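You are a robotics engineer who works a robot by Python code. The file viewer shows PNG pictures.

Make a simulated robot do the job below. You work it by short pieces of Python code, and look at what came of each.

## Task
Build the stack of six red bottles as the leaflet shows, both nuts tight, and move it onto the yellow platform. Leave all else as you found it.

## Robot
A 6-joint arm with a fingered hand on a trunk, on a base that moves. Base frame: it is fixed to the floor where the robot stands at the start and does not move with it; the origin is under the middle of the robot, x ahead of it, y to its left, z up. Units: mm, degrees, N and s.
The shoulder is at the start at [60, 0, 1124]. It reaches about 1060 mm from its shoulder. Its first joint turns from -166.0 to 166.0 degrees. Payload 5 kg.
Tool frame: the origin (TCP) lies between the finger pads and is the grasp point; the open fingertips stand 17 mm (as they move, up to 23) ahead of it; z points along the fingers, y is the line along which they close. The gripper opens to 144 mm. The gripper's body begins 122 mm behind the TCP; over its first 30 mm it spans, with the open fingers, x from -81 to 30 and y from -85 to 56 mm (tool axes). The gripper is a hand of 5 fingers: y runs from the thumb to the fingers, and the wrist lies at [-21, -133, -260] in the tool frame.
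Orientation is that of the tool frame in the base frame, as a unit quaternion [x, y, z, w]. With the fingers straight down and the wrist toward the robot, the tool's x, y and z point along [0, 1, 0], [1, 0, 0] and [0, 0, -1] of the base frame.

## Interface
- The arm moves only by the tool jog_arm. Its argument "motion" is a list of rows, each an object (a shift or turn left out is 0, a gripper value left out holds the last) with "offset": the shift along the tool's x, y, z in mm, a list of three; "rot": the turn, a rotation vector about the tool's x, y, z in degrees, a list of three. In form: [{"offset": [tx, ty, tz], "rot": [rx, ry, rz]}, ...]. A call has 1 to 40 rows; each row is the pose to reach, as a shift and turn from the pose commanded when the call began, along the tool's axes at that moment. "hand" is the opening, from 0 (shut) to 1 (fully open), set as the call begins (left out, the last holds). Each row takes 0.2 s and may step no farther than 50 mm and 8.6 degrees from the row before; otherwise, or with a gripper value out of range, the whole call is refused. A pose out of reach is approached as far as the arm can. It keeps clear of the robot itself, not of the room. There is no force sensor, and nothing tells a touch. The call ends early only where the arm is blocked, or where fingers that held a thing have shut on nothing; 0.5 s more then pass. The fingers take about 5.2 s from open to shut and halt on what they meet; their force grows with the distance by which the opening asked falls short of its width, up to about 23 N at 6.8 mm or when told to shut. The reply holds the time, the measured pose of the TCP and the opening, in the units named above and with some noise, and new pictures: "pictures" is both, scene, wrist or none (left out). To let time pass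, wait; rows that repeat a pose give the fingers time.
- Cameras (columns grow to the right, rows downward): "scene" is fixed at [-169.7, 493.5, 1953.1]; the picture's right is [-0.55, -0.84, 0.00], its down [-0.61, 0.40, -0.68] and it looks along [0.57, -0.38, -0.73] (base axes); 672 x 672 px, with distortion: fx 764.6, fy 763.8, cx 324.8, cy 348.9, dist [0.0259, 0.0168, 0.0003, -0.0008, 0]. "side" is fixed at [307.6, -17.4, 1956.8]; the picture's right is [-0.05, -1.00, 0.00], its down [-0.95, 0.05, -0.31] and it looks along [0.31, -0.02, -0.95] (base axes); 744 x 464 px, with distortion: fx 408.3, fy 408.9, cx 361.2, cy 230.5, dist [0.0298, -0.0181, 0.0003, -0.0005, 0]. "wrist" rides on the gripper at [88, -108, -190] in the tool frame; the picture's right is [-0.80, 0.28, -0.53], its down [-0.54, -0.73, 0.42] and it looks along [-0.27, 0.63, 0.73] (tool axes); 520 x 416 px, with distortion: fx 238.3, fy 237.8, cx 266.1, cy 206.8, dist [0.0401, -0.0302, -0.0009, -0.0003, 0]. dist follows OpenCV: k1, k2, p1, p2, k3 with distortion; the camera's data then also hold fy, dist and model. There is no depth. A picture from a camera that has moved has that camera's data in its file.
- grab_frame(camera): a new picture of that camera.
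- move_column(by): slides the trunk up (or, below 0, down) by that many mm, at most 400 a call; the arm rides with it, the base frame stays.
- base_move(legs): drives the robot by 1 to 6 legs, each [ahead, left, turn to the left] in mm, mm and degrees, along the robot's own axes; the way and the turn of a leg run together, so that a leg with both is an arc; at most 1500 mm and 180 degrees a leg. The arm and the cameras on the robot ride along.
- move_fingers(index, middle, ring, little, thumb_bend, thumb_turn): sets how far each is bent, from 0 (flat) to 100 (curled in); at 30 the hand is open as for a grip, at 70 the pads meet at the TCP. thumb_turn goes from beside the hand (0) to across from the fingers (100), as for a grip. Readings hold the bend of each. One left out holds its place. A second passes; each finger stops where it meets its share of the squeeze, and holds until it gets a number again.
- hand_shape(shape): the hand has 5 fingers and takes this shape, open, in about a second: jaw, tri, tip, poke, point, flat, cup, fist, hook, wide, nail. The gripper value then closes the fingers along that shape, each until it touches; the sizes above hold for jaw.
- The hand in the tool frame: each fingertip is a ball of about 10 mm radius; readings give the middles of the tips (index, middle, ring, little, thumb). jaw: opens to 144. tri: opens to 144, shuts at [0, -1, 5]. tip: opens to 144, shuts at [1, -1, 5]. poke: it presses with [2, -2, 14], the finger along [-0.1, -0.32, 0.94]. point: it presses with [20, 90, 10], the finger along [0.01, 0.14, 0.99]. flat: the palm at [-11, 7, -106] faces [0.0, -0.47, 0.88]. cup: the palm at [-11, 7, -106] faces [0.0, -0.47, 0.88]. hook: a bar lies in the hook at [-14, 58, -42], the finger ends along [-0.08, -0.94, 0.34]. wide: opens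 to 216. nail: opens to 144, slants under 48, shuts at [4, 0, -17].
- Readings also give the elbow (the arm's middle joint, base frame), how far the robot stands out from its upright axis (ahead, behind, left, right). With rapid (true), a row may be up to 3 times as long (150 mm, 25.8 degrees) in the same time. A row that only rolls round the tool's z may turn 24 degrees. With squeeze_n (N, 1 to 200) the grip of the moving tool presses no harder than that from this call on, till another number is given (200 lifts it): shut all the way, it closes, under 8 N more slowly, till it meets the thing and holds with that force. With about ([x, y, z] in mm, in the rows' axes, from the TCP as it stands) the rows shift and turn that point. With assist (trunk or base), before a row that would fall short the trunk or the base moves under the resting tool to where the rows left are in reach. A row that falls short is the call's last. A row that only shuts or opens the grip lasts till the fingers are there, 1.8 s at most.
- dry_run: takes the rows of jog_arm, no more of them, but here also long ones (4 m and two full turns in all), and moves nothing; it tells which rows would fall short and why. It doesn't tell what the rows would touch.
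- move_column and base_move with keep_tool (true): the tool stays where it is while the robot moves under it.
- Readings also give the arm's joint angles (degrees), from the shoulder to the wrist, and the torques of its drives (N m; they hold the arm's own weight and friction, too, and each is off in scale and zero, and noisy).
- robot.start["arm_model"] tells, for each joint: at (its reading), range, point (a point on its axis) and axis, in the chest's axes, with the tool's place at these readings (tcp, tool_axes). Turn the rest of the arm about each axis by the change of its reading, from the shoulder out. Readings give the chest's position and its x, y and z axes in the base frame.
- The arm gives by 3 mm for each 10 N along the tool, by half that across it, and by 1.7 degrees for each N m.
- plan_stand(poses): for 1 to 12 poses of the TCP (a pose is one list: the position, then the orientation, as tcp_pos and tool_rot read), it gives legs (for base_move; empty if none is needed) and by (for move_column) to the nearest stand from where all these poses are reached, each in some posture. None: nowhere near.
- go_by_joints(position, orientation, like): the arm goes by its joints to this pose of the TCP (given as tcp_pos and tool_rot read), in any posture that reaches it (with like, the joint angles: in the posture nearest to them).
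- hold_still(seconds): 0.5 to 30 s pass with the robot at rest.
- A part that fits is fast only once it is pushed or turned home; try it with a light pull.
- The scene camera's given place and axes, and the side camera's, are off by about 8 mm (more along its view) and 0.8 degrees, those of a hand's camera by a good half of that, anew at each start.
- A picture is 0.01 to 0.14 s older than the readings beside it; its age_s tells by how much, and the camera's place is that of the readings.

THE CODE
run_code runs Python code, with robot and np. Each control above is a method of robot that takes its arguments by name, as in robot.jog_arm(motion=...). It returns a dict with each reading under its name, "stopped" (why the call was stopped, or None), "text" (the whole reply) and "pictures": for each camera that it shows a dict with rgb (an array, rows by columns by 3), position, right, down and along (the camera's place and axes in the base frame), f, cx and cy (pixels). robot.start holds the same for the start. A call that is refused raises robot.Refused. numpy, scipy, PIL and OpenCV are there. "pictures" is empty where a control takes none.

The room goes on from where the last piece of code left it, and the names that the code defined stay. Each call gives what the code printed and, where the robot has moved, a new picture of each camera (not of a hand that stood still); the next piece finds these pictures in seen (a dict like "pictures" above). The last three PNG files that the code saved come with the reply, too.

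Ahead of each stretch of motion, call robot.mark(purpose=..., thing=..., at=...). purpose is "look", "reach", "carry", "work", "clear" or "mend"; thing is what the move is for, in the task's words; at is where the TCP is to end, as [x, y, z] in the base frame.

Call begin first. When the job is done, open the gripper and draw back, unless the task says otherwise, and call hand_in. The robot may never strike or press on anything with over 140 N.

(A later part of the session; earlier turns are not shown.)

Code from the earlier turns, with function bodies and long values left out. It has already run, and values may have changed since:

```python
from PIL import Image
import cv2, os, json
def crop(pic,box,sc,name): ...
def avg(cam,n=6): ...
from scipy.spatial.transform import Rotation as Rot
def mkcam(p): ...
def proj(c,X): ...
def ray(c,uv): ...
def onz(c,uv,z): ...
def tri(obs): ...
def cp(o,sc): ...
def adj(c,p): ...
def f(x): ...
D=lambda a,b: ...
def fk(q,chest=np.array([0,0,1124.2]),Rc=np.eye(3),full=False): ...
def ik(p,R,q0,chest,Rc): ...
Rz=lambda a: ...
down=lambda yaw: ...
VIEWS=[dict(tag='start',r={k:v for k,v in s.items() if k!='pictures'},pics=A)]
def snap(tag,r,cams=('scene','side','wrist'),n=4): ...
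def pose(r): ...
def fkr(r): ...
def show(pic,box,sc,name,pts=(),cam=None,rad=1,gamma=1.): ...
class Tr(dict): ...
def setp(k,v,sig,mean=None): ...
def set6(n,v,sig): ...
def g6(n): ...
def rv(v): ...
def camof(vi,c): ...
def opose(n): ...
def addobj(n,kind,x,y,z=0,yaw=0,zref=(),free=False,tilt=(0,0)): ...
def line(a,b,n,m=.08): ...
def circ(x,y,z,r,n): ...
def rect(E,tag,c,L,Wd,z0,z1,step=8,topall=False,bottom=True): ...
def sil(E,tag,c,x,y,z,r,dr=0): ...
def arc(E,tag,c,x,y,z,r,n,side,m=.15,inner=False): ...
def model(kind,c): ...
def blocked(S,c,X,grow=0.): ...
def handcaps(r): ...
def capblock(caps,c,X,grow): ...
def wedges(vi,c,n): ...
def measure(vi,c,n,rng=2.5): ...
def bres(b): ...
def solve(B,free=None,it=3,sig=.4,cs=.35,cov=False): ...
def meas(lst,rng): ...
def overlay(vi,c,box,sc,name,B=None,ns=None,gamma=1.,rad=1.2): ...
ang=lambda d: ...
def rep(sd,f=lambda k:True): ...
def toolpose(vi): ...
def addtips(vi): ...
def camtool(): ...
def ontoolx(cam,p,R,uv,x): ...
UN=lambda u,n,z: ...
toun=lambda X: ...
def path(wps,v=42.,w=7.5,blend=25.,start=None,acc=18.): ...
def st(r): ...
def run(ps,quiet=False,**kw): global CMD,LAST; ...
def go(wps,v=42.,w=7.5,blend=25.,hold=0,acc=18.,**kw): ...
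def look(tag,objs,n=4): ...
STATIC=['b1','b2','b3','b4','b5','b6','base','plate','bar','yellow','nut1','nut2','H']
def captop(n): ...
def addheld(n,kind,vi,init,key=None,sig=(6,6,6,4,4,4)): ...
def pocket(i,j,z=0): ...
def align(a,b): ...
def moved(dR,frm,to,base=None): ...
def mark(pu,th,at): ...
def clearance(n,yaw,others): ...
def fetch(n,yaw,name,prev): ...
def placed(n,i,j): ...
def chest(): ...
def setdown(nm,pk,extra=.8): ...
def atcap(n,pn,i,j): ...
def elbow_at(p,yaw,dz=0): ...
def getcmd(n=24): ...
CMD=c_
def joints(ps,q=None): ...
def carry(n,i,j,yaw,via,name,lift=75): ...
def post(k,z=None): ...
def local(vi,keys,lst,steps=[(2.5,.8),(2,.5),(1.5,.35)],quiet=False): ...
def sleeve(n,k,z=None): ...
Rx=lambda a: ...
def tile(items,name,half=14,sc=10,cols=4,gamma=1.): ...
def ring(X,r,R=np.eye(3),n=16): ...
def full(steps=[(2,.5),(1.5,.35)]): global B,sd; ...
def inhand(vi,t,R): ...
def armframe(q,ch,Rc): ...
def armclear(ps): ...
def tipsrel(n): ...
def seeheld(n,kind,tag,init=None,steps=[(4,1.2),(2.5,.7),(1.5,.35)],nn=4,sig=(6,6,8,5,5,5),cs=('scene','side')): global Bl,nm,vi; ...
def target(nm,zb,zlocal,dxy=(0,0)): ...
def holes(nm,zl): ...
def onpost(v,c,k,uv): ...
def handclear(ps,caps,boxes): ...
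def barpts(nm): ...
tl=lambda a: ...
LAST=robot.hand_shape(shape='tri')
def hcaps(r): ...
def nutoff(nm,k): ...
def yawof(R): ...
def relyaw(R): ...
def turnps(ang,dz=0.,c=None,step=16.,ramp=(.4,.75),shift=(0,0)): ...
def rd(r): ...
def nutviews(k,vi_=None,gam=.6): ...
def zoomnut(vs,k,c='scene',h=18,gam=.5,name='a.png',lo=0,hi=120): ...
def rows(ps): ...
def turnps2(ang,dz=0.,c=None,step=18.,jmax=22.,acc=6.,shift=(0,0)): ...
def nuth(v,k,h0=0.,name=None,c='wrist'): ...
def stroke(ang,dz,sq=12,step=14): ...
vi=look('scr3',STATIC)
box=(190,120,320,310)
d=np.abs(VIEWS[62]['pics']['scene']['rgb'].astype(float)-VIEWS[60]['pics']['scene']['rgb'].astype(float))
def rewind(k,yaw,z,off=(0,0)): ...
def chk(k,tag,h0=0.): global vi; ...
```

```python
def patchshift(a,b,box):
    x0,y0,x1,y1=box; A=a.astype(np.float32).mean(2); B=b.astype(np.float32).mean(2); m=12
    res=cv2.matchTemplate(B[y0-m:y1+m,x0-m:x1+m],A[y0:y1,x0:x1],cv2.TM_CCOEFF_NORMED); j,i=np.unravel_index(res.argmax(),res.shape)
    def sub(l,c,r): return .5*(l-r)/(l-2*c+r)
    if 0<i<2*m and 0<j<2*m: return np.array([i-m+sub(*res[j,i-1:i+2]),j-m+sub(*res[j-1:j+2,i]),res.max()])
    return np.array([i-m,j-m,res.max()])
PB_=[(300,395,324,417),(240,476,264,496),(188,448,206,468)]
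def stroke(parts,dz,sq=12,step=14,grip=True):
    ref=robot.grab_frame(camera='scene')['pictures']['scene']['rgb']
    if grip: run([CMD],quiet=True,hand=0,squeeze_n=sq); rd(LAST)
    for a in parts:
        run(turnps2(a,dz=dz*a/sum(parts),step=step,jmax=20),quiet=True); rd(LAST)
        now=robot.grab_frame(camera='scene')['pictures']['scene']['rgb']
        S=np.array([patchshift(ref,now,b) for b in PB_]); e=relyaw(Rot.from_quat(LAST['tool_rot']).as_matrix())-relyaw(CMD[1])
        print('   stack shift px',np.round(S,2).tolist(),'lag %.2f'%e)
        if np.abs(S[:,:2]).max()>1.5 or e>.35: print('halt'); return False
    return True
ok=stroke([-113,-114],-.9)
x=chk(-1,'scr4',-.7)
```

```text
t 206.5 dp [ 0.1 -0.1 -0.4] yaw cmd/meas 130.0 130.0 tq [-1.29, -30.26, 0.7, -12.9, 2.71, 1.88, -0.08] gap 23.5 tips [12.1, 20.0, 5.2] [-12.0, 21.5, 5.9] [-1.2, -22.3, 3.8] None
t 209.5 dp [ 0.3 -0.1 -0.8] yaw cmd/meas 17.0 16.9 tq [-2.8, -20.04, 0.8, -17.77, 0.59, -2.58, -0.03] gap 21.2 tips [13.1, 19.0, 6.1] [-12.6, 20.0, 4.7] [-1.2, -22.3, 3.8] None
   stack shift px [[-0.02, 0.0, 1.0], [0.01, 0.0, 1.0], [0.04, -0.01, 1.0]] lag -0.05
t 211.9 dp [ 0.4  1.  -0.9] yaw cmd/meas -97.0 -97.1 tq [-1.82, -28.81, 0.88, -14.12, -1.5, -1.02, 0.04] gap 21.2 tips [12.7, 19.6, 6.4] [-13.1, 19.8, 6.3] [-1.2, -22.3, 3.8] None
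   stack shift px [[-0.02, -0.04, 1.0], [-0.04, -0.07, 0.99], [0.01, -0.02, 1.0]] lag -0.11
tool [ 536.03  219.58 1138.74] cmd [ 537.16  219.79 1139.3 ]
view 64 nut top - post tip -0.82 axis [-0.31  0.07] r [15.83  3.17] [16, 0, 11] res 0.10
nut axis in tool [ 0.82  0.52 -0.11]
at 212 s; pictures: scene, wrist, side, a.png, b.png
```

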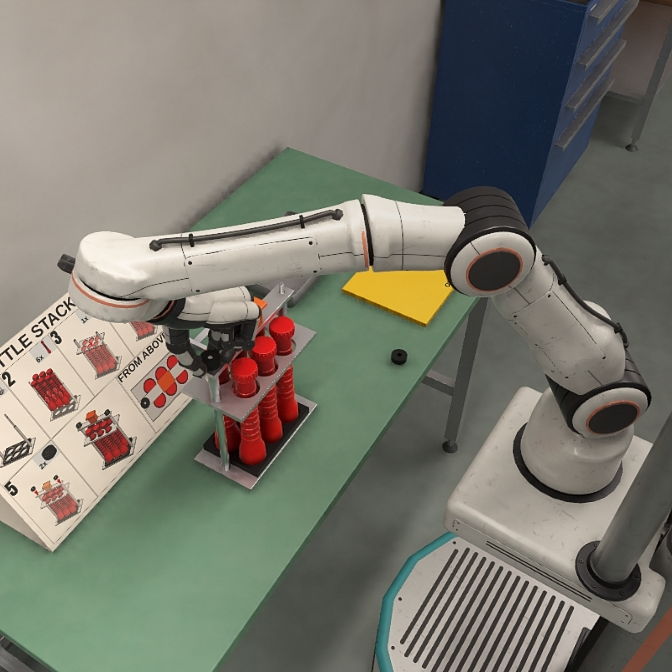

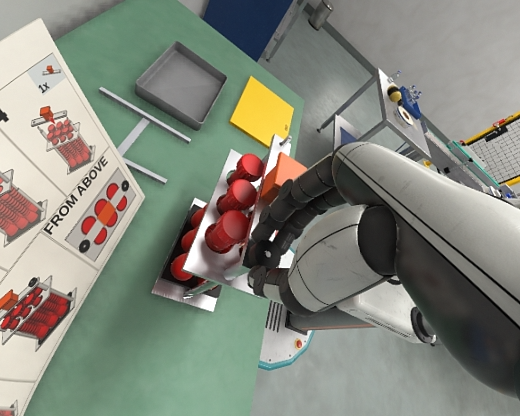

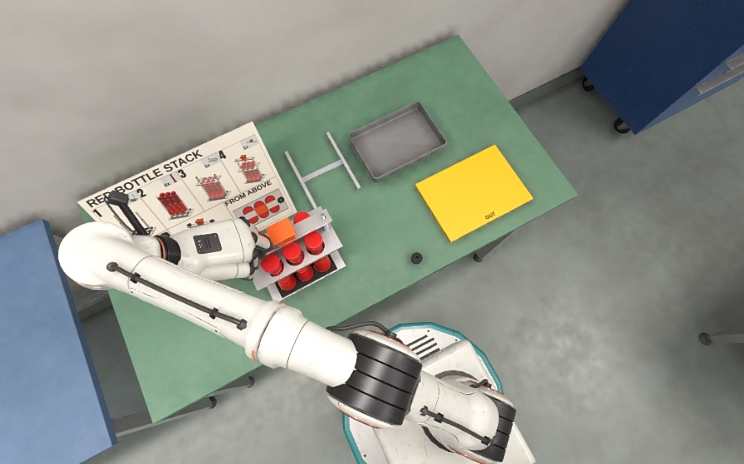

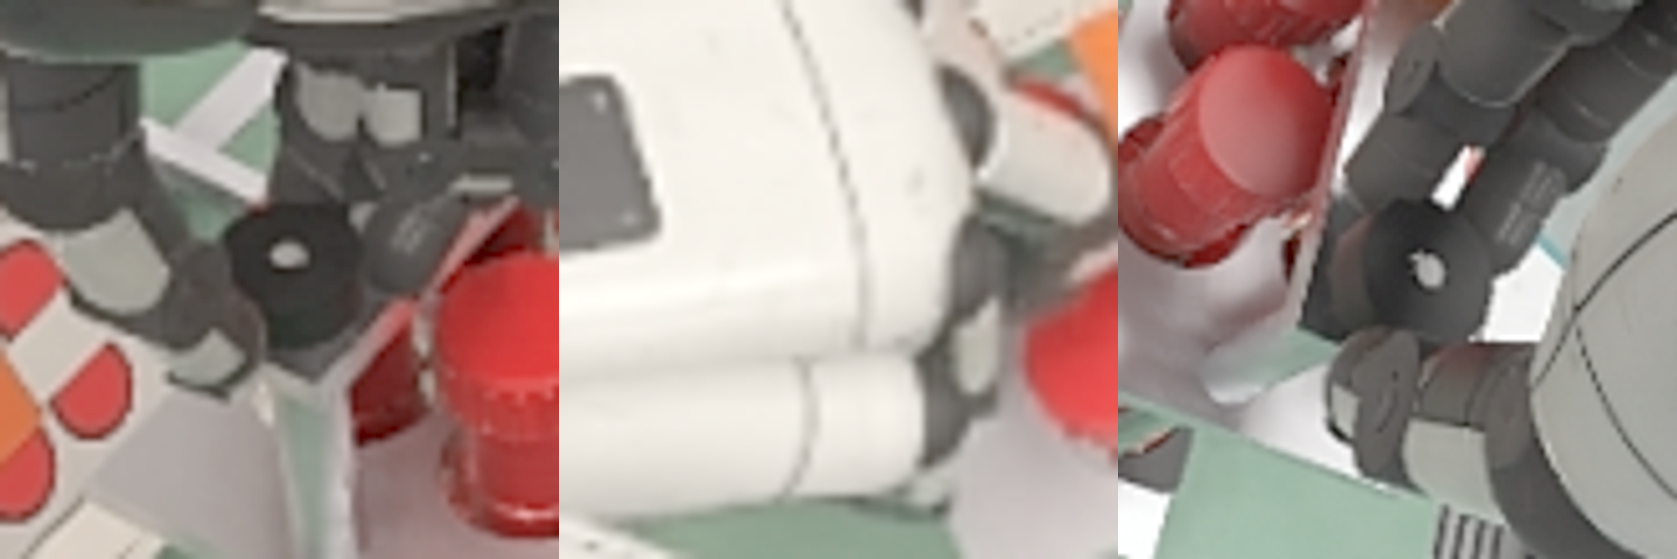

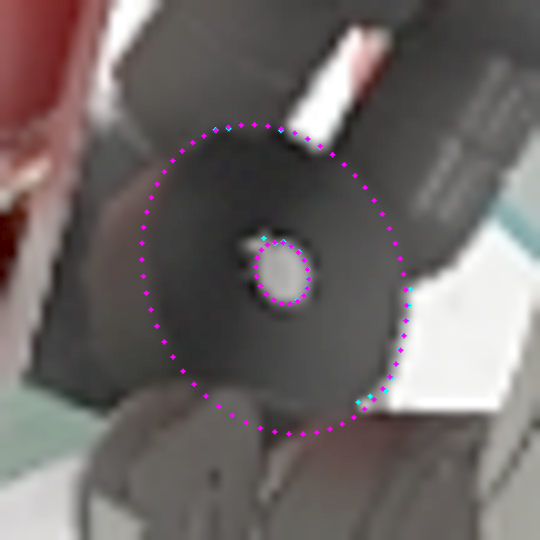

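```python
rewind(-1,130,1139.5,off=(-.2,-.2))
x=chk(-1,'rewound3',-.7)
ok=stroke([-113,-114],-.8)
x=chk(-1,'scr5',-1.5)
```

```text
t 217.5 dp [ 0.5 -0.7 -1. ] yaw cmd/meas 130.0 130.0 tq [-2.94, -29.38, 1.09, -12.94, 3.28, 2.01, -0.04] gap 37.7 tips [12.2, 27.6, 6.4] [-13.4, 28.7, 6.0] [0.6, -30.4, 3.8] None
tool [ 537.22  218.92 1138.37] cmd [ 537.57  218.91 1139.5 ]
view 65 nut top - post tip -0.67 axis [-0.79  0.1 ] r [15.57  3.03] [22, 23, 20] res 0.11
nut axis in tool [-0.11  0.84 -0.64]
t 219.0 dp [ 0.1 -0.6 -1.2] yaw cmd/meas 130.0 130.0 tq [-0.96, -29.62, 0.79, -13.19, 2.36, 1.43, -0.06] gap 22.0 tips [12.7, 18.1, 5.5] [-12.3, 20.1, 5.8] [-0.2, -22.6, 4.0] None
t 221.7 dp [ 0.9  0.2 -0.9] yaw cmd/meas 17.0 16.9 tq [-1.43, -20.61, 0.95, -16.34, -0.11, -1.86, -0.27] gap 22.4 tips [12.7, 18.1, 5.5] [-12.3, 20.1, 5.8] [1.3, -22.4, 4.2] None
   stack shift px [[-0.01, 0.01, 1.0], [0.02, 0.02, 0.99], [0.04, -0.01, 1.0]] lag -0.10
t 224.2 dp [ 0.  -0.5 -0.7] yaw cmd/meas -97.0 -97.0 tq [-3.27, -28.79, 0.75, -13.29, -0.84, -0.3, -0.12] gap 21.3 tips [12.7, 18.1, 5.5] [-13.2, 20.9, 5.7] [0.8, -23.1, 4.6] None
   stack shift px [[-0.01, -0.0, 1.0], [0.13, 0.11, 0.98], [0.1, 0.08, 0.98]] lag 0.00
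tool [ 537.09  219.   1136.8 ] cmd [ 536.96  219.59 1138.7 ]
view 66 nut top - post tip -1.43 axis [-0.46  0.25] r [15.84  3.11] [14, 1, 11] res 0.10
nut axis in tool [-0.09 -0.57 -1.44]
at 224 s; pictures: scene, wrist, side, a.png, b.png
```

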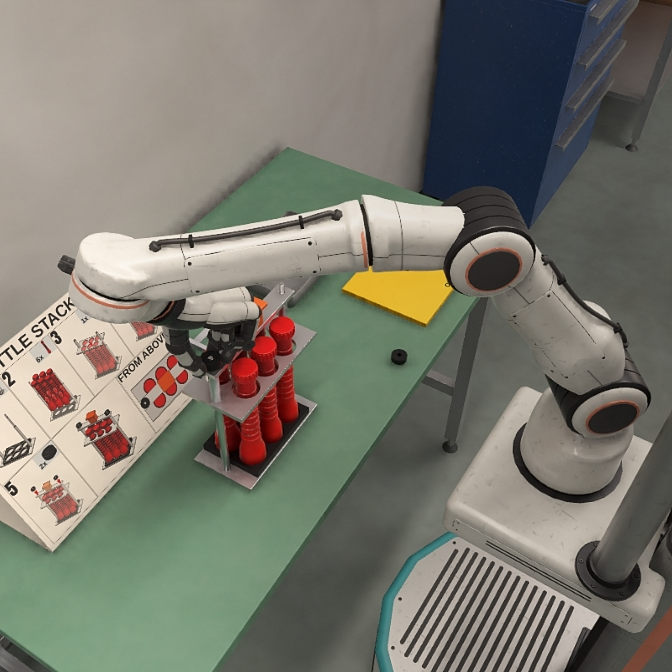

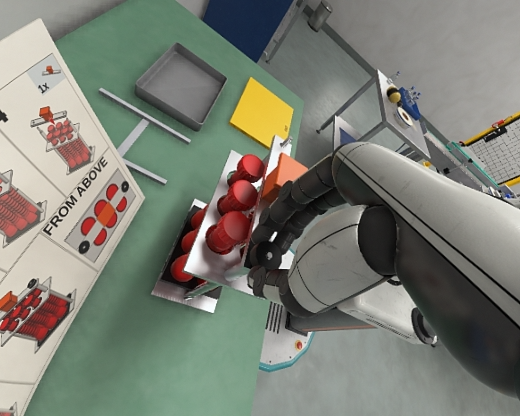

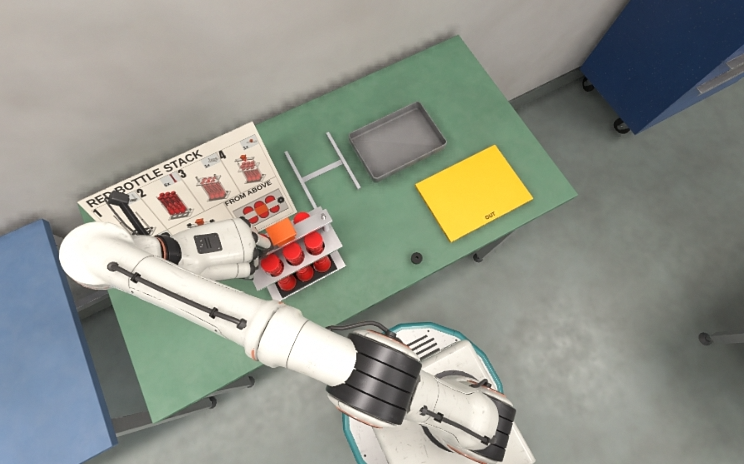

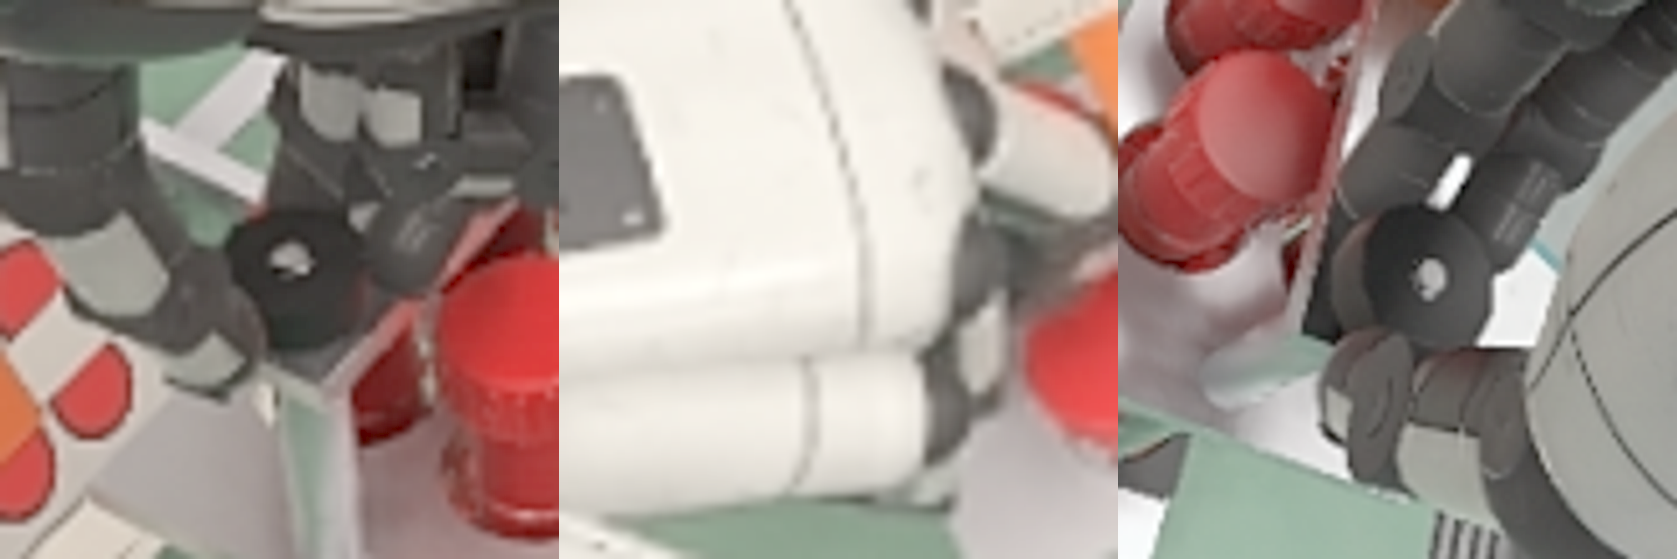

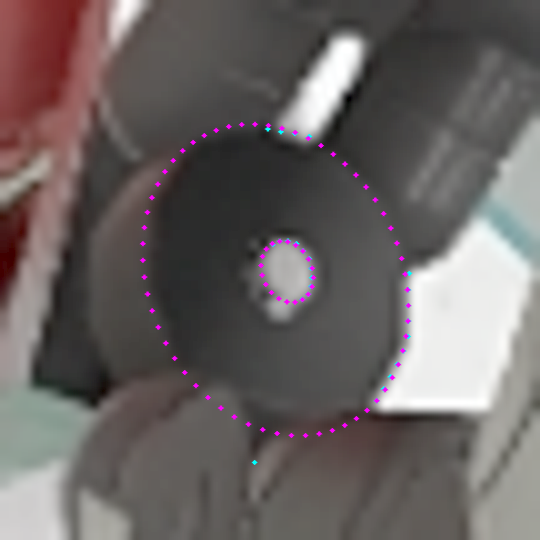

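```python
rewind(-1,130,1139.5,off=(0,.2))
x=chk(-1,'rewound4',-1.5)
ok=stroke([-90,-70,-67],-.8)
x=chk(-1,'scr6',-2.2)
```

```text
t 229.2 dp [-0.1 -0.5 -1.4] yaw cmd/meas 130.0 129.8 tq [-3.04, -28.83, 0.93, -13.12, 3.08, 2.03, -0.08] gap 38.1 tips [11.8, 29.5, 5.8] [-12.0, 28.5, 4.6] [0.1, -30.0, 3.7] None
tool [ 537.39  219.23 1138.33] cmd [ 537.57  219.11 1139.5 ]
view 67 nut top - post tip -1.32 axis [-0.74 -0.07] r [15.61  3.08] [22, 20, 11] res 0.13
nut axis in tool [ 0.38  0.75 -0.03]
t 230.7 dp [-0.2 -0.9 -1.2] yaw cmd/meas 130.0 130.0 tq [-1.01, -29.83, 0.83, -13.91, 2.43, 1.54, -0.09] gap 22.7 tips [13.0, 19.1, 5.8] [-12.1, 19.9, 5.2] [0.2, -23.5, 3.6] None
t 233.0 dp [ 0.4 -1.1 -1.2] yaw cmd/meas 40.0 39.7 tq [-2.7, -21.02, 0.77, -16.68, 1.68, -1.16, -0.16] gap 22.7 tips [13.0, 19.1, 5.8] [-12.1, 19.9, 5.2] [0.2, -23.5, 3.6] None
   stack shift px [[-0.02, -0.0, 1.0], [0.01, 0.0, 1.0], [0.03, -0.04, 1.0]] lag -0.26
t 234.9 dp [ 0.7 -1.3 -0.9] yaw cmd/meas -30.0 -30.2 tq [-3.69, -23.35, 0.82, -16.12, -1.47, -1.38, -0.02] gap 21.8 tips [12.0, 18.5, 5.9] [-12.1, 19.9, 5.2] [0.4, -24.4, 4.1] None
   stack shift px [[-0.02, 0.0, 1.0], [0.0, -0.01, 1.0], [0.03, -0.02, 0.99]] lag -0.24
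t 236.7 dp [ 0.3 -1.4 -0.9] yaw cmd/meas -97.0 -97.2 tq [-3.56, -30.09, 1.05, -14.2, -0.69, -0.81, -0.02] gap 21.2 tips [12.0, 18.5, 5.9] [-12.7, 20.4, 6.1] [-1.7, -23.4, 4.5] None
   stack shift px [[-0.02, 0.0, 1.0], [-0.0, -0.02, 1.0], [0.03, -0.03, 1.0]] lag -0.24
tool [ 537.02  219.   1137.15] cmd [ 536.96  219.79 1138.7 ]
view 68 nut top - post tip -2.21 axis [-0.4  -0.02] r [15.73  3.09] [19, 0, 11] res 0.07
nut axis in tool [-0.05 -0.29 -0.32]
at 237 s; pictures: scene, wrist, side, a.png, b.png
```

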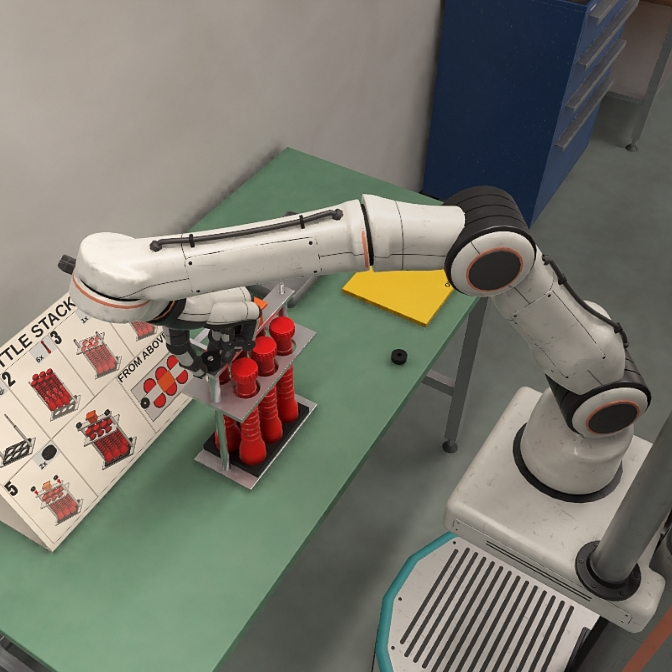

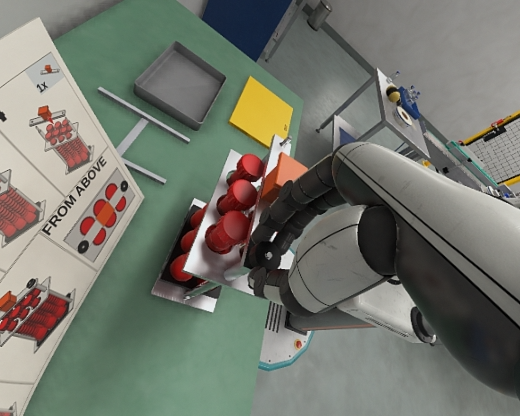

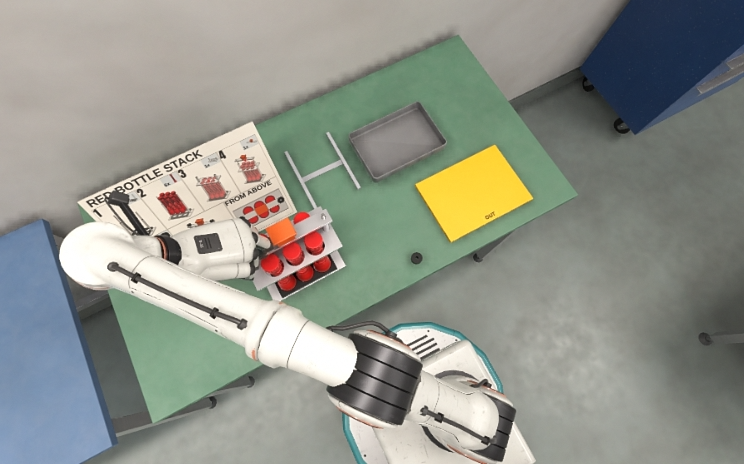

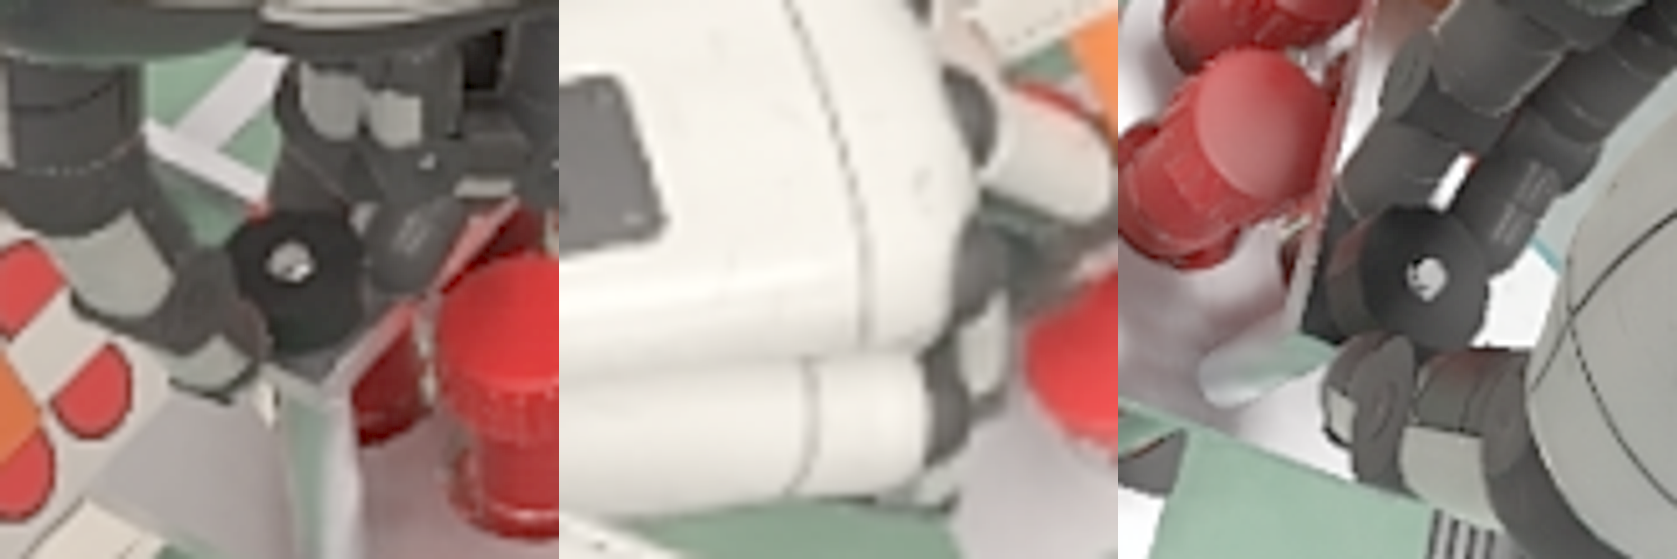

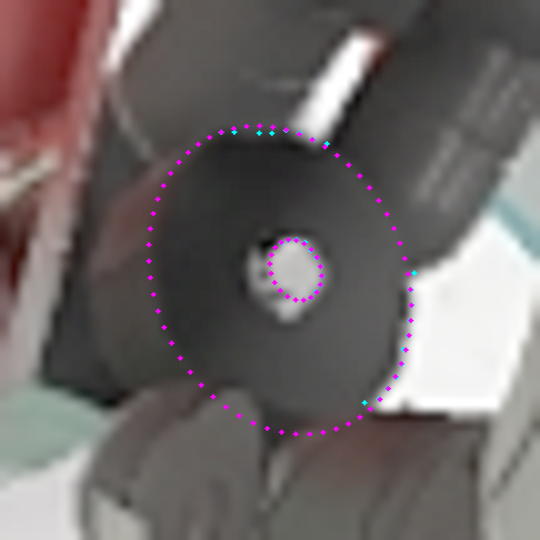

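```python
rewind(-1,130,1139.3,off=(0,0))
x=chk(-1,'rewound5',-2.2)
ok=stroke([-62,-55,-55,-55],-.7)
x=chk(-1,'scr7',-2.8)
```

```text
t 241.7 dp [ 0.  -0.2 -0.3] yaw cmd/meas 130.0 130.0 tq [-2.36, -28.6, 0.92, -13.16, 3.08, 2.08, -0.1] gap 38.3 tips [12.0, 27.9, 5.5] [-14.0, 28.9, 5.7] [-0.3, -30.5, 3.7] None
tool [ 537.2   219.34 1138.84] cmd [ 537.57  219.11 1139.3 ]
view 69 nut top - post tip -2.21 axis [-0.87  0.04] r [15.71  3.05] [23, 20, 11] res 0.10
nut axis in tool [0.37 0.69 1.38]
t 243.2 dp [-0.2 -0.4 -0.8] yaw cmd/meas 130.0 129.9 tq [-1.65, -29.33, 0.62, -12.74, 2.54, 1.88, -0.07] gap 22.8 tips [12.9, 20.1, 6.3] [-12.1, 21.0, 5.4] [-0.3, -22.4, 3.4] None
t 244.9 dp [-0.5 -0.  -0.8] yaw cmd/meas 68.0 68.0 tq [-2.51, -21.91, 1.04, -14.37, 2.48, 0.03, -0.17] gap 22.1 tips [12.9, 20.1, 6.3] [-11.4, 21.2, 4.4] [-0.3, -22.4, 3.4] None
   stack shift px [[-0.02, -0.0, 1.0], [-0.0, -0.0, 1.0], [0.03, -0.05, 1.0]] lag 0.02
t 246.7 dp [-0.3 -0.2 -0.9] yaw cmd/meas 13.0 12.7 tq [-3.56, -18.6, 0.82, -16.71, 0.52, -2.12, -0.02] gap 23.0 tips [12.9, 20.1, 6.3] [-11.3, 20.2, 4.9] [1.1, -23.4, 3.9] None
   stack shift px [[-0.02, 0.01, 1.0], [-0.0, -0.01, 0.99], [0.04, -0.04, 1.0]] lag -0.25
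t 248.3 dp [-1.5 -1.   0. ] yaw cmd/meas -42.0 -42.0 tq [-2.76, -23.1, 0.82, -15.08, -2.24, -1.37, 0.09] gap 21.2 tips [12.9, 20.1, 6.3] [-13.2, 19.6, 5.8] [0.1, -22.9, 4.1] None
   stack shift px [[-0.02, 0.0, 1.0], [-0.01, -0.01, 1.0], [0.04, -0.05, 0.99]] lag 0.03
t 249.9 dp [-1.2  0.1  0.1] yaw cmd/meas -97.0 -97.2 tq [-1.99, -28.05, 0.91, -12.62, -1.42, -1.02, 0.06] gap 20.7 tips [12.9, 20.1, 6.3] [-13.2, 19.6, 5.8] [0.1, -22.9, 4.1] None
   stack shift px [[-0.02, 0.0, 1.0], [-0.01, -0.02, 1.0], [0.02, -0.04, 1.0]] lag -0.24
tool [ 536.17  219.3  1137.51] cmd [ 536.96  219.79 1138.6 ]
view 70 nut top - post tip -3.22 axis [-0.31  0.22] r [15.82  3.13] [15, 0, 11] res 0.08
nut axis in tool [0.82 0.06 1.06]
at 250 s; pictures: scene, wrist, side, a.png, b.png
```

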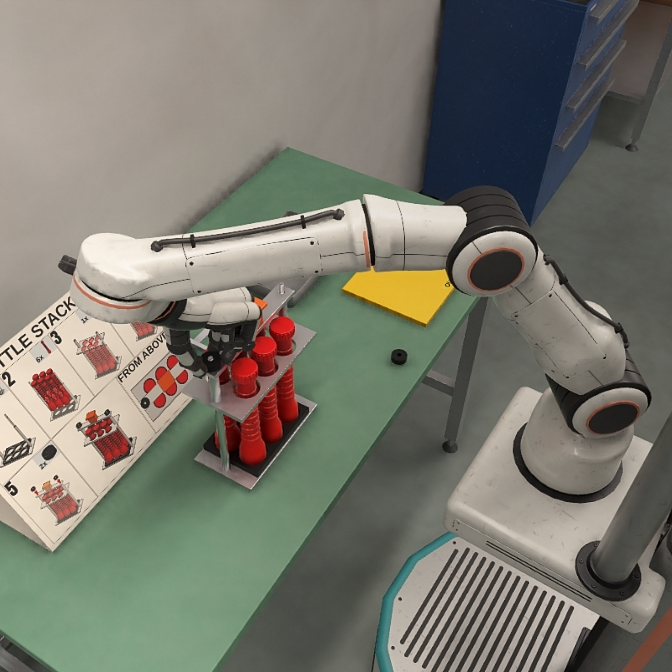

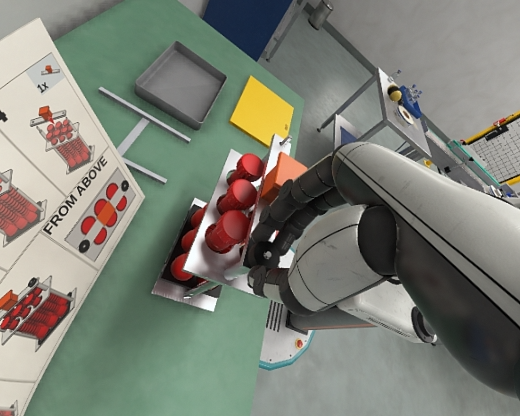

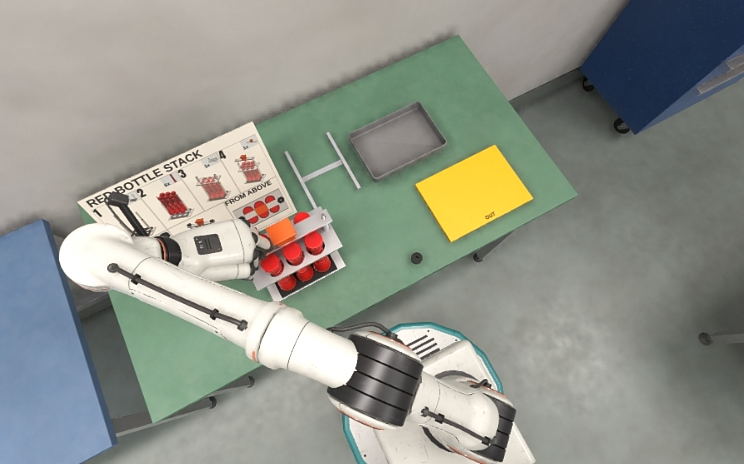

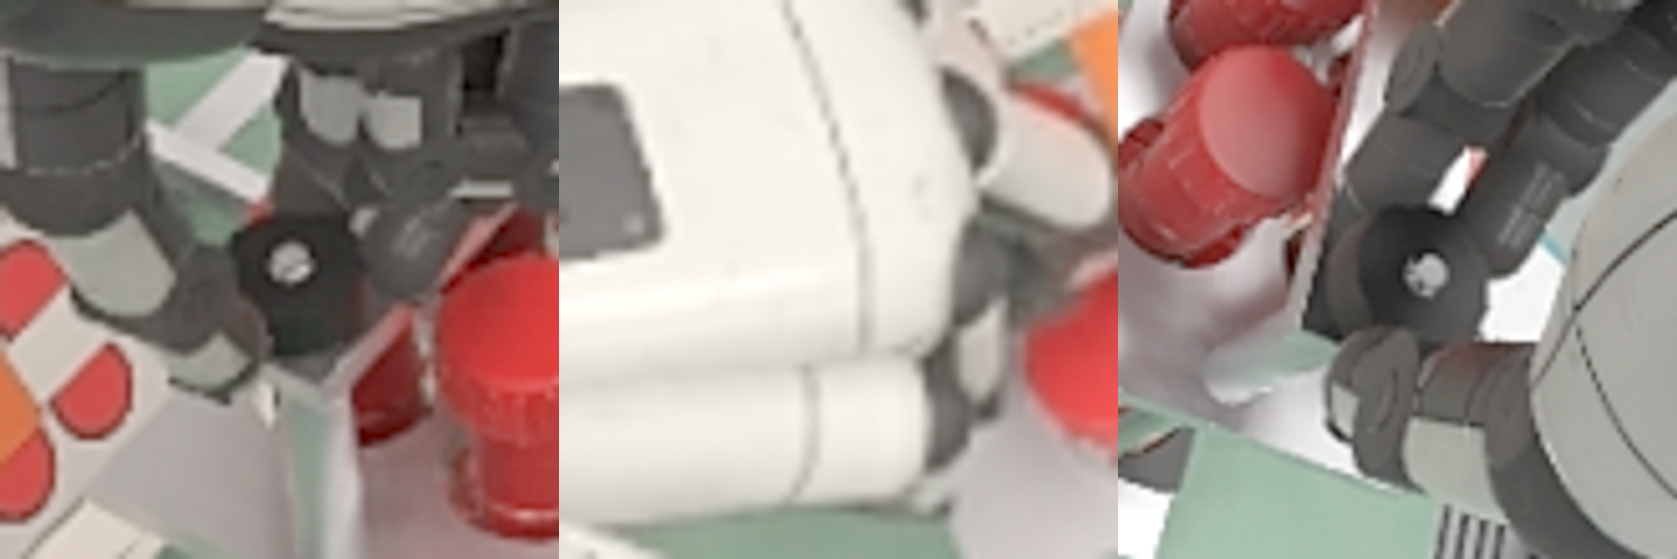

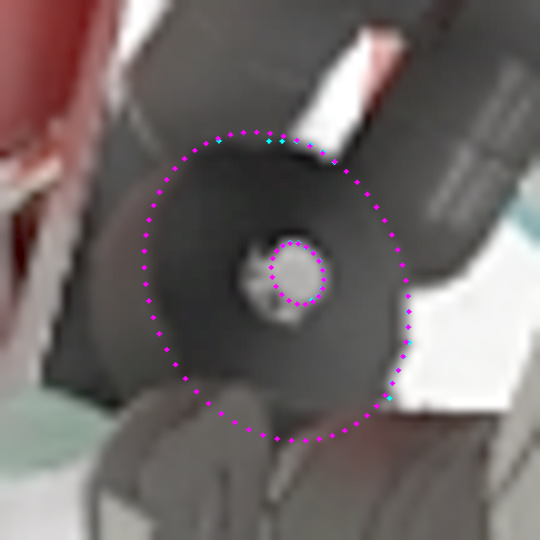

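```python
rewind(-1,130,1138.6,off=(0,0))
x=chk(-1,'rewound6',-3.)
ok=stroke([-62,-55,-55,-55],-.6)
x=chk(-1,'scr8',-3.5)
```

```text
t 254.9 dp [ 0.5 -1.  -0.5] yaw cmd/meas 130.0 129.6 tq [-3.15, -28.35, 0.66, -13.09, 3.13, 1.96, -0.13] gap 37.7 tips [12.6, 27.3, 5.6] [-11.8, 27.3, 4.9] [0.7, -30.1, 4.4] None
tool [ 537.54  219.72 1138.  ] cmd [ 537.57  219.11 1138.6 ]
view 71 nut top - post tip -3.00 axis [-0.81  0.16] r [15.63  3.03] [23, 21, 11] res 0.11
nut axis in tool [0.71 0.84 1.32]
t 256.4 dp [ 1.  -0.8 -2.1] yaw cmd/meas 130.0 129.8 tq [-2.51, -29.73, 0.7, -13.48, 3.37, 2.13, -0.08] gap 25.3 tips [13.0, 20.5, 5.1] [-12.9, 19.6, 5.5] [1.2, -23.1, 3.1] None
t 258.3 dp [ 0.2 -0.9 -1.2] yaw cmd/meas 68.0 67.8 tq [-3.24, -23.03, 0.74, -16.58, 3.57, -0.17, -0.08] gap 24.9 tips [13.0, 20.5, 5.1] [-12.9, 19.6, 5.5] [0.2, -22.4, 2.1] None
   stack shift px [[-0.02, 0.0, 1.0], [0.0, -0.0, 1.0], [0.01, -0.02, 1.0]] lag -0.21
t 260.1 dp [ 0.1 -0.2 -0.8] yaw cmd/meas 13.0 12.7 tq [-2.53, -20.17, 0.92, -18.31, 0.1, -2.74, -0.07] gap 23.8 tips [11.9, 20.3, 4.5] [-12.9, 19.6, 5.5] [-0.8, -23.1, 3.8] None
   stack shift px [[-0.02, 0.01, 1.0], [-0.0, -0.01, 0.99], [0.03, -0.01, 1.0]] lag -0.25
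t 261.7 dp [-0.5 -1.7 -0.3] yaw cmd/meas -42.0 -41.8 tq [-1.88, -23.18, 0.92, -15.4, -2.46, -0.9, 0.04] gap 23.5 tips [11.9, 20.3, 4.5] [-12.9, 19.6, 5.5] [-0.9, -22.9, 4.3] None
   stack shift px [[-0.02, 0.01, 1.0], [0.0, -0.01, 1.0], [0.02, -0.04, 0.99]] lag 0.19
t 263.4 dp [ 0.8  0.5 -1.2] yaw cmd/meas -97.0 -96.5 tq [-2.28, -28.96, 0.95, -12.71, -1.02, 0.34, 0.03] gap 23.0 tips [12.9, 18.7, 5.5] [-12.9, 21.1, 4.9] [-4.2, -22.6, 4.6] None
   stack shift px [[-0.01, 0.01, 1.0], [-0.0, -0.02, 1.0], [0.02, -0.03, 1.0]] lag 0.46
halt
tool [ 538.03  219.88 1136.4 ] cmd [ 536.96  219.79 1138.  ]
view 72 nut top - post tip -6.13 axis [0.01 0.27] r [17.18  3.08] [13, 10, 11] res 0.18
nut axis in tool [-0.8   0.08  2.85]
at 263 s; pictures: scene, wrist, side, a.png, b.png
```

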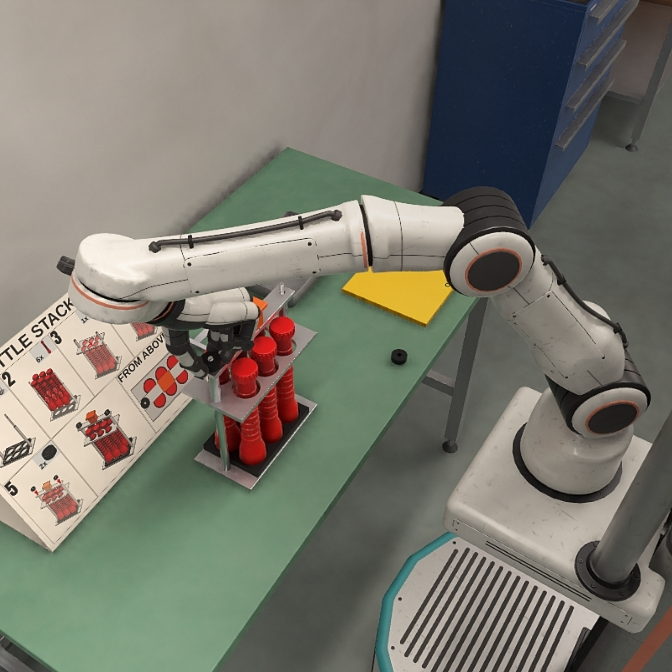

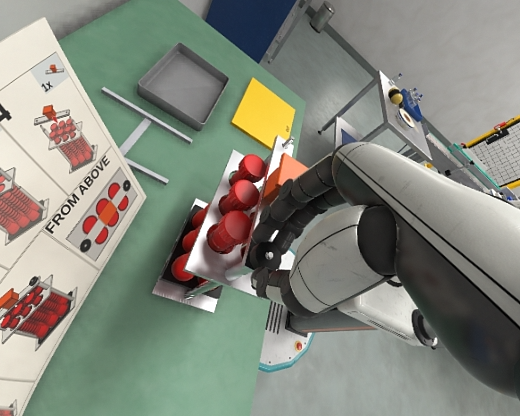

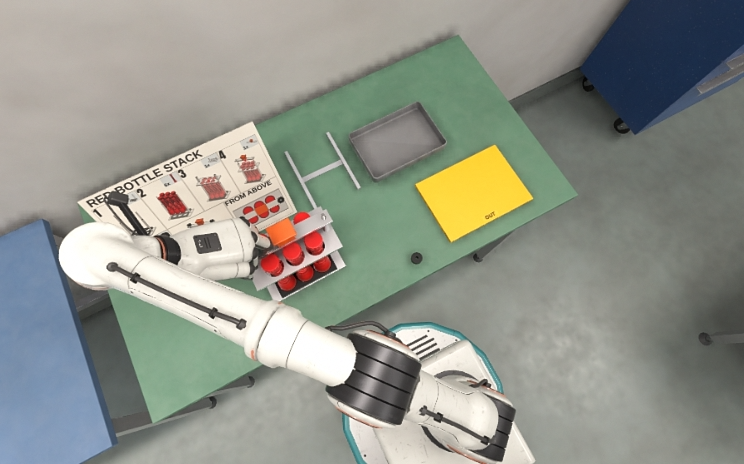

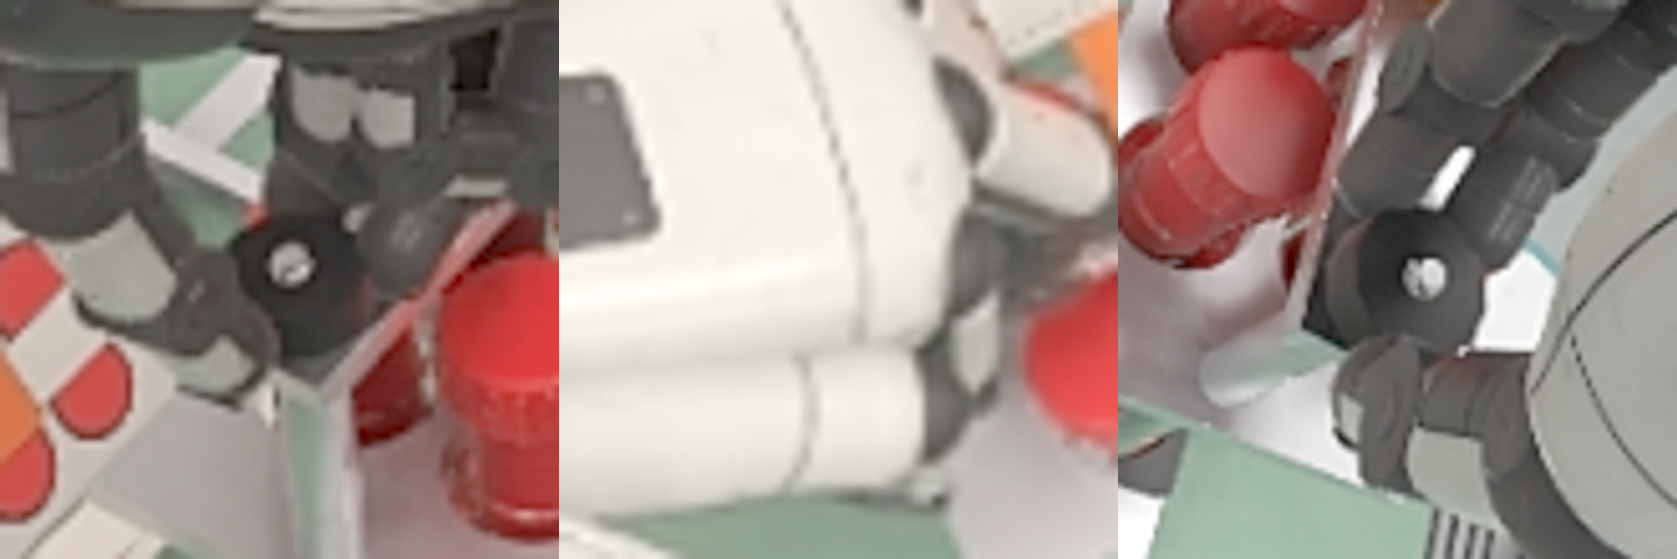

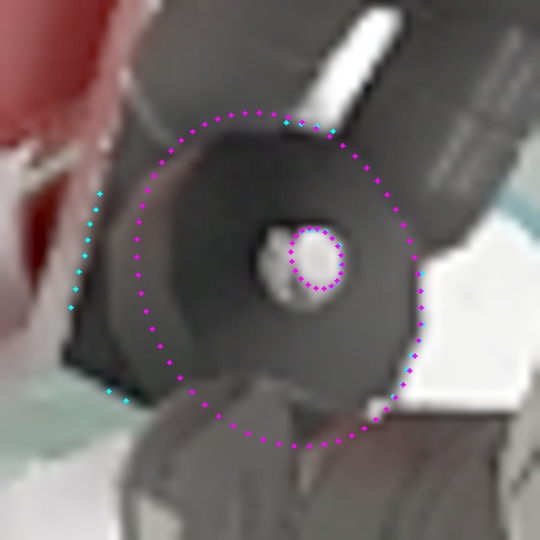

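```python
r=robot.grab_frame(camera='wrist'); print(r.keys()); print(r['text'][:600])
print(LAST["joints allow a turn about the tool's z of"])
am=robot.start['arm_model']; print(am)
```

```text
dict_keys(['stopped', 'text', 'taken', 'pictures'])
taken
[10.0, -240.0]
{'at': [62.02, 15.82, 0.0, 87.08, 15.86, 74.26, -95.73], 'range': [[-164.0, 164.0], [-84.0, 118.0], [0.0, 0.0], [2.0, 147.0], [-164.0, 164.0], [-164.0, 164.0], [-172.0, 172.0]], 'point': [[59.6, 0.9, -171.4], [59.5, 1.0, 0.3], [73.0, -24.5, 102.4], [122.3, -117.1, 330.1], [186.4, -237.9, 339.0], [314.0, -478.1, 277.0], [356.1, -478.1, 221.1]], 'axis': [[0.0005, -0.0009, -1.0], [0.8831, 0.4691, 0.0], [0.0, 0.0, 0.0], [0.8831, 0.4691, 0.0], [0.4574, -0.861, -0.2223], [0.9891, -0.0864, 0.1196], [0.6021, -0.0007, -0.7984]], 'slides': [False, False, False, False, False, False, False], 'tcp': [447.4, -457.0, 16.8], 'tool_axes': [[0.0, 1.0, -0.0009], [1.0, 0.0, 0.0004], [0.0004, -0.0009, -1.0]]}
at 263 s; pictures: none, as the robot has not moved
```

```python
def jac(r):
    q=np.array(r['joint angles']); T=np.eye(3); t=np.zeros(3); ax=[]; pt=[]
    for i in range(7):
        a=T@np.array(am['axis'][i]); p=T@np.array(am['point'][i])+t; ax.append(a); pt.append(p)
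        if np.linalg.norm(a)>0:
            Q=Rot.from_rotvec(a*np.radians(q[i]-am['at'][i])).as_matrix(); T=Q@T; t=Q@(t-p)+p
    tcp=T@np.array(am['tcp'])+t; C=np.array(r['chest axes']).T
    return np.array([np.r_[C@np.cross(ax[i],(tcp-pt[i])/1000),C@ax[i]] for i in (0,1,3,4,5,6)])
def wrench(r,tq0): 
    d=(np.array(r['joint torques'])-tq0)[[0,1,3,4,5,6]]; return np.linalg.solve(jac(r),d)
T0=np.mean([VIEWS[v]['r']['joint torques'] for v in (62,64,66,68,70)],0)
for v in (60,62,64,66,68,70,72):
    p,R=toolpose(v); print(v,np.round(wrench(VIEWS[v]['r'],T0),2),'visual lag %.2f'%(relyaw(R)-relyaw(VIEWS[v]['cmd'][1])))
zoomnut([68,70,72],-1,gam=.8,hi=200)
zoomnut([68,70,72],-1,'wrist',h=27,gam=.8,name='b.png')
```

```text
60 [ 1.08  1.68 -3.3  -0.93  0.72 -0.52] visual lag -0.16
62 [-0.79 -1.5  -0.11 -0.07  0.06 -0.07] visual lag -0.24
64 [ 3.1   2.94  1.52 -0.71  0.52 -0.39] visual lag -0.08
66 [-1.04  1.3   0.99 -0.61  0.22 -0.23] visual lag -0.11
68 [-1.71 -0.75 -0.01  1.1  -0.41  0.44] visual lag -0.29
70 [ 0.45 -2.   -2.4   0.29 -0.4   0.25] visual lag -0.24
72 [-1.24 -0.36  2.38 -1.15  0.52 -0.75] visual lag 0.36
at 263 s; pictures: a.png, b.png
```

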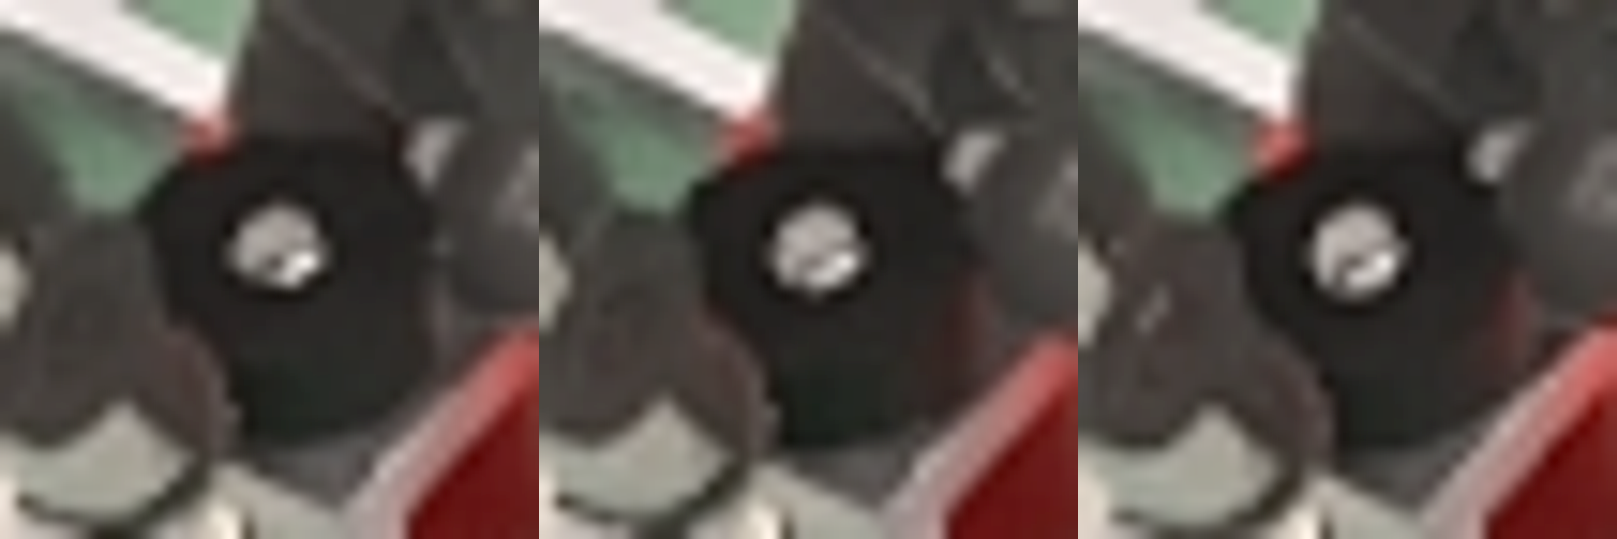

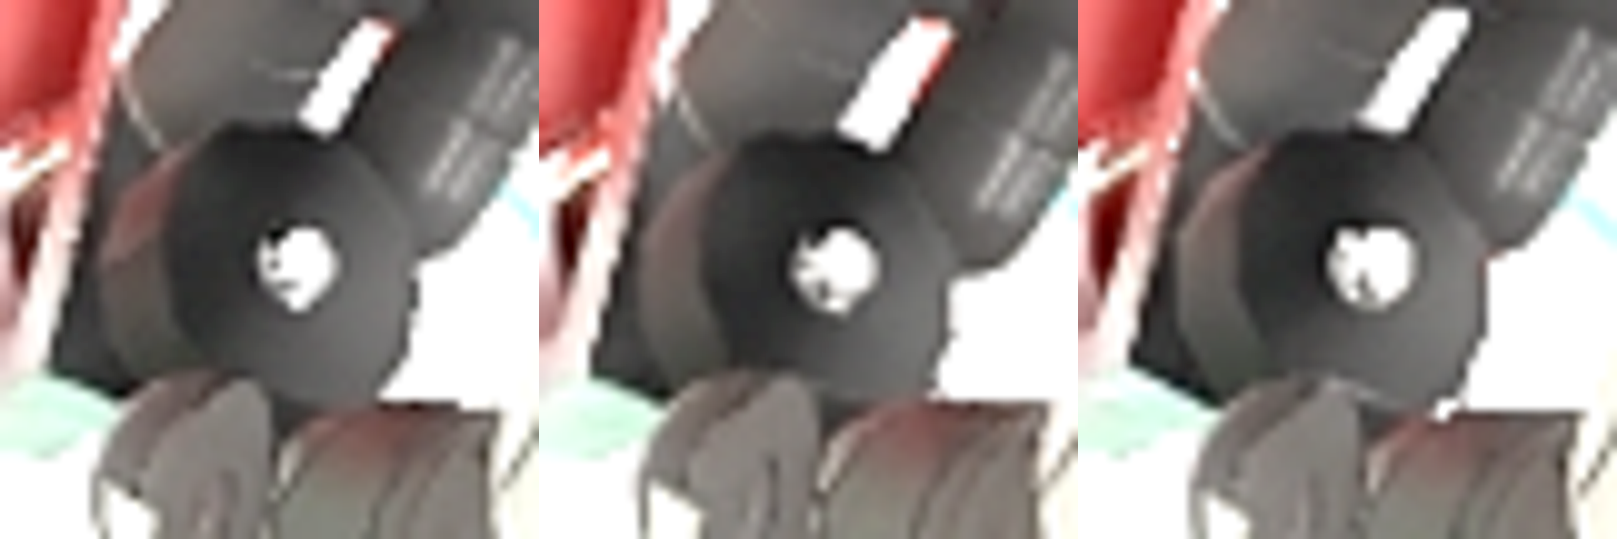

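```python
rewind(-1,30,1138.2,off=(0,0))
x=chk(-1,'rewound7',-3.6)
v_before=vi
Image.open('b.png').save('c.png')
ok=stroke([-25],0,sq=25,step=6)
x=chk(-1,'scr9',-3.6)
```

```text
t 266.9 dp [-0.8 -0.7  2.1] yaw cmd/meas 30.0 30.0 tq [-2.47, -19.03, 1.09, -15.78, 1.12, -1.97, -0.04] gap 36.5 tips [12.9, 27.8, 5.4] [-13.1, 29.5, 5.8] [-0.2, -30.1, 4.7] None
tool [ 537.23  219.31 1137.73] cmd [ 536.83  218.91 1138.2 ]
view 73 nut top - post tip -3.04 axis [-0.66  0.25] r [15.54  3.11] [26, 16, 11] res 0.16
nut axis in tool [ 0.63 -0.17  1.09]
t 268.4 dp [ 0.1 -0.7 -1. ] yaw cmd/meas 30.0 29.8 tq [-2.84, -19.6, 0.6, -17.32, 1.18, -2.38, -0.1] gap 22.0 tips [12.6, 20.1, 4.8] [-13.3, 20.6, 5.2] [0.4, -23.6, 3.9] None
t 269.9 dp [-2.4 -0.4 -0.5] yaw cmd/meas 5.0 5.4 tq [0.69, -19.78, 0.75, -16.31, -1.11, -1.38, -0.11] gap 20.3 tips [13.2, 18.1, 5.4] [-13.6, 20.9, 4.3] [-5.1, -20.7, 2.6] None
   stack shift px [[-0.08, 0.05, 0.99], [-0.73, 0.12, 0.94], [-0.18, -0.21, 0.96]] lag 0.37
halt
tool [ 535.64  219.74 1137.23] cmd [ 536.69  219.07 1138.2 ]
view 74 nut top - post tip -2.91 axis [-0.46  0.43] r [15.5   3.47] [23, 15, 12] res 0.13
nut axis in tool [-0.63  1.    0.46]
at 270 s; pictures: scene, wrist, side, c.png, a.png, b.png
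```

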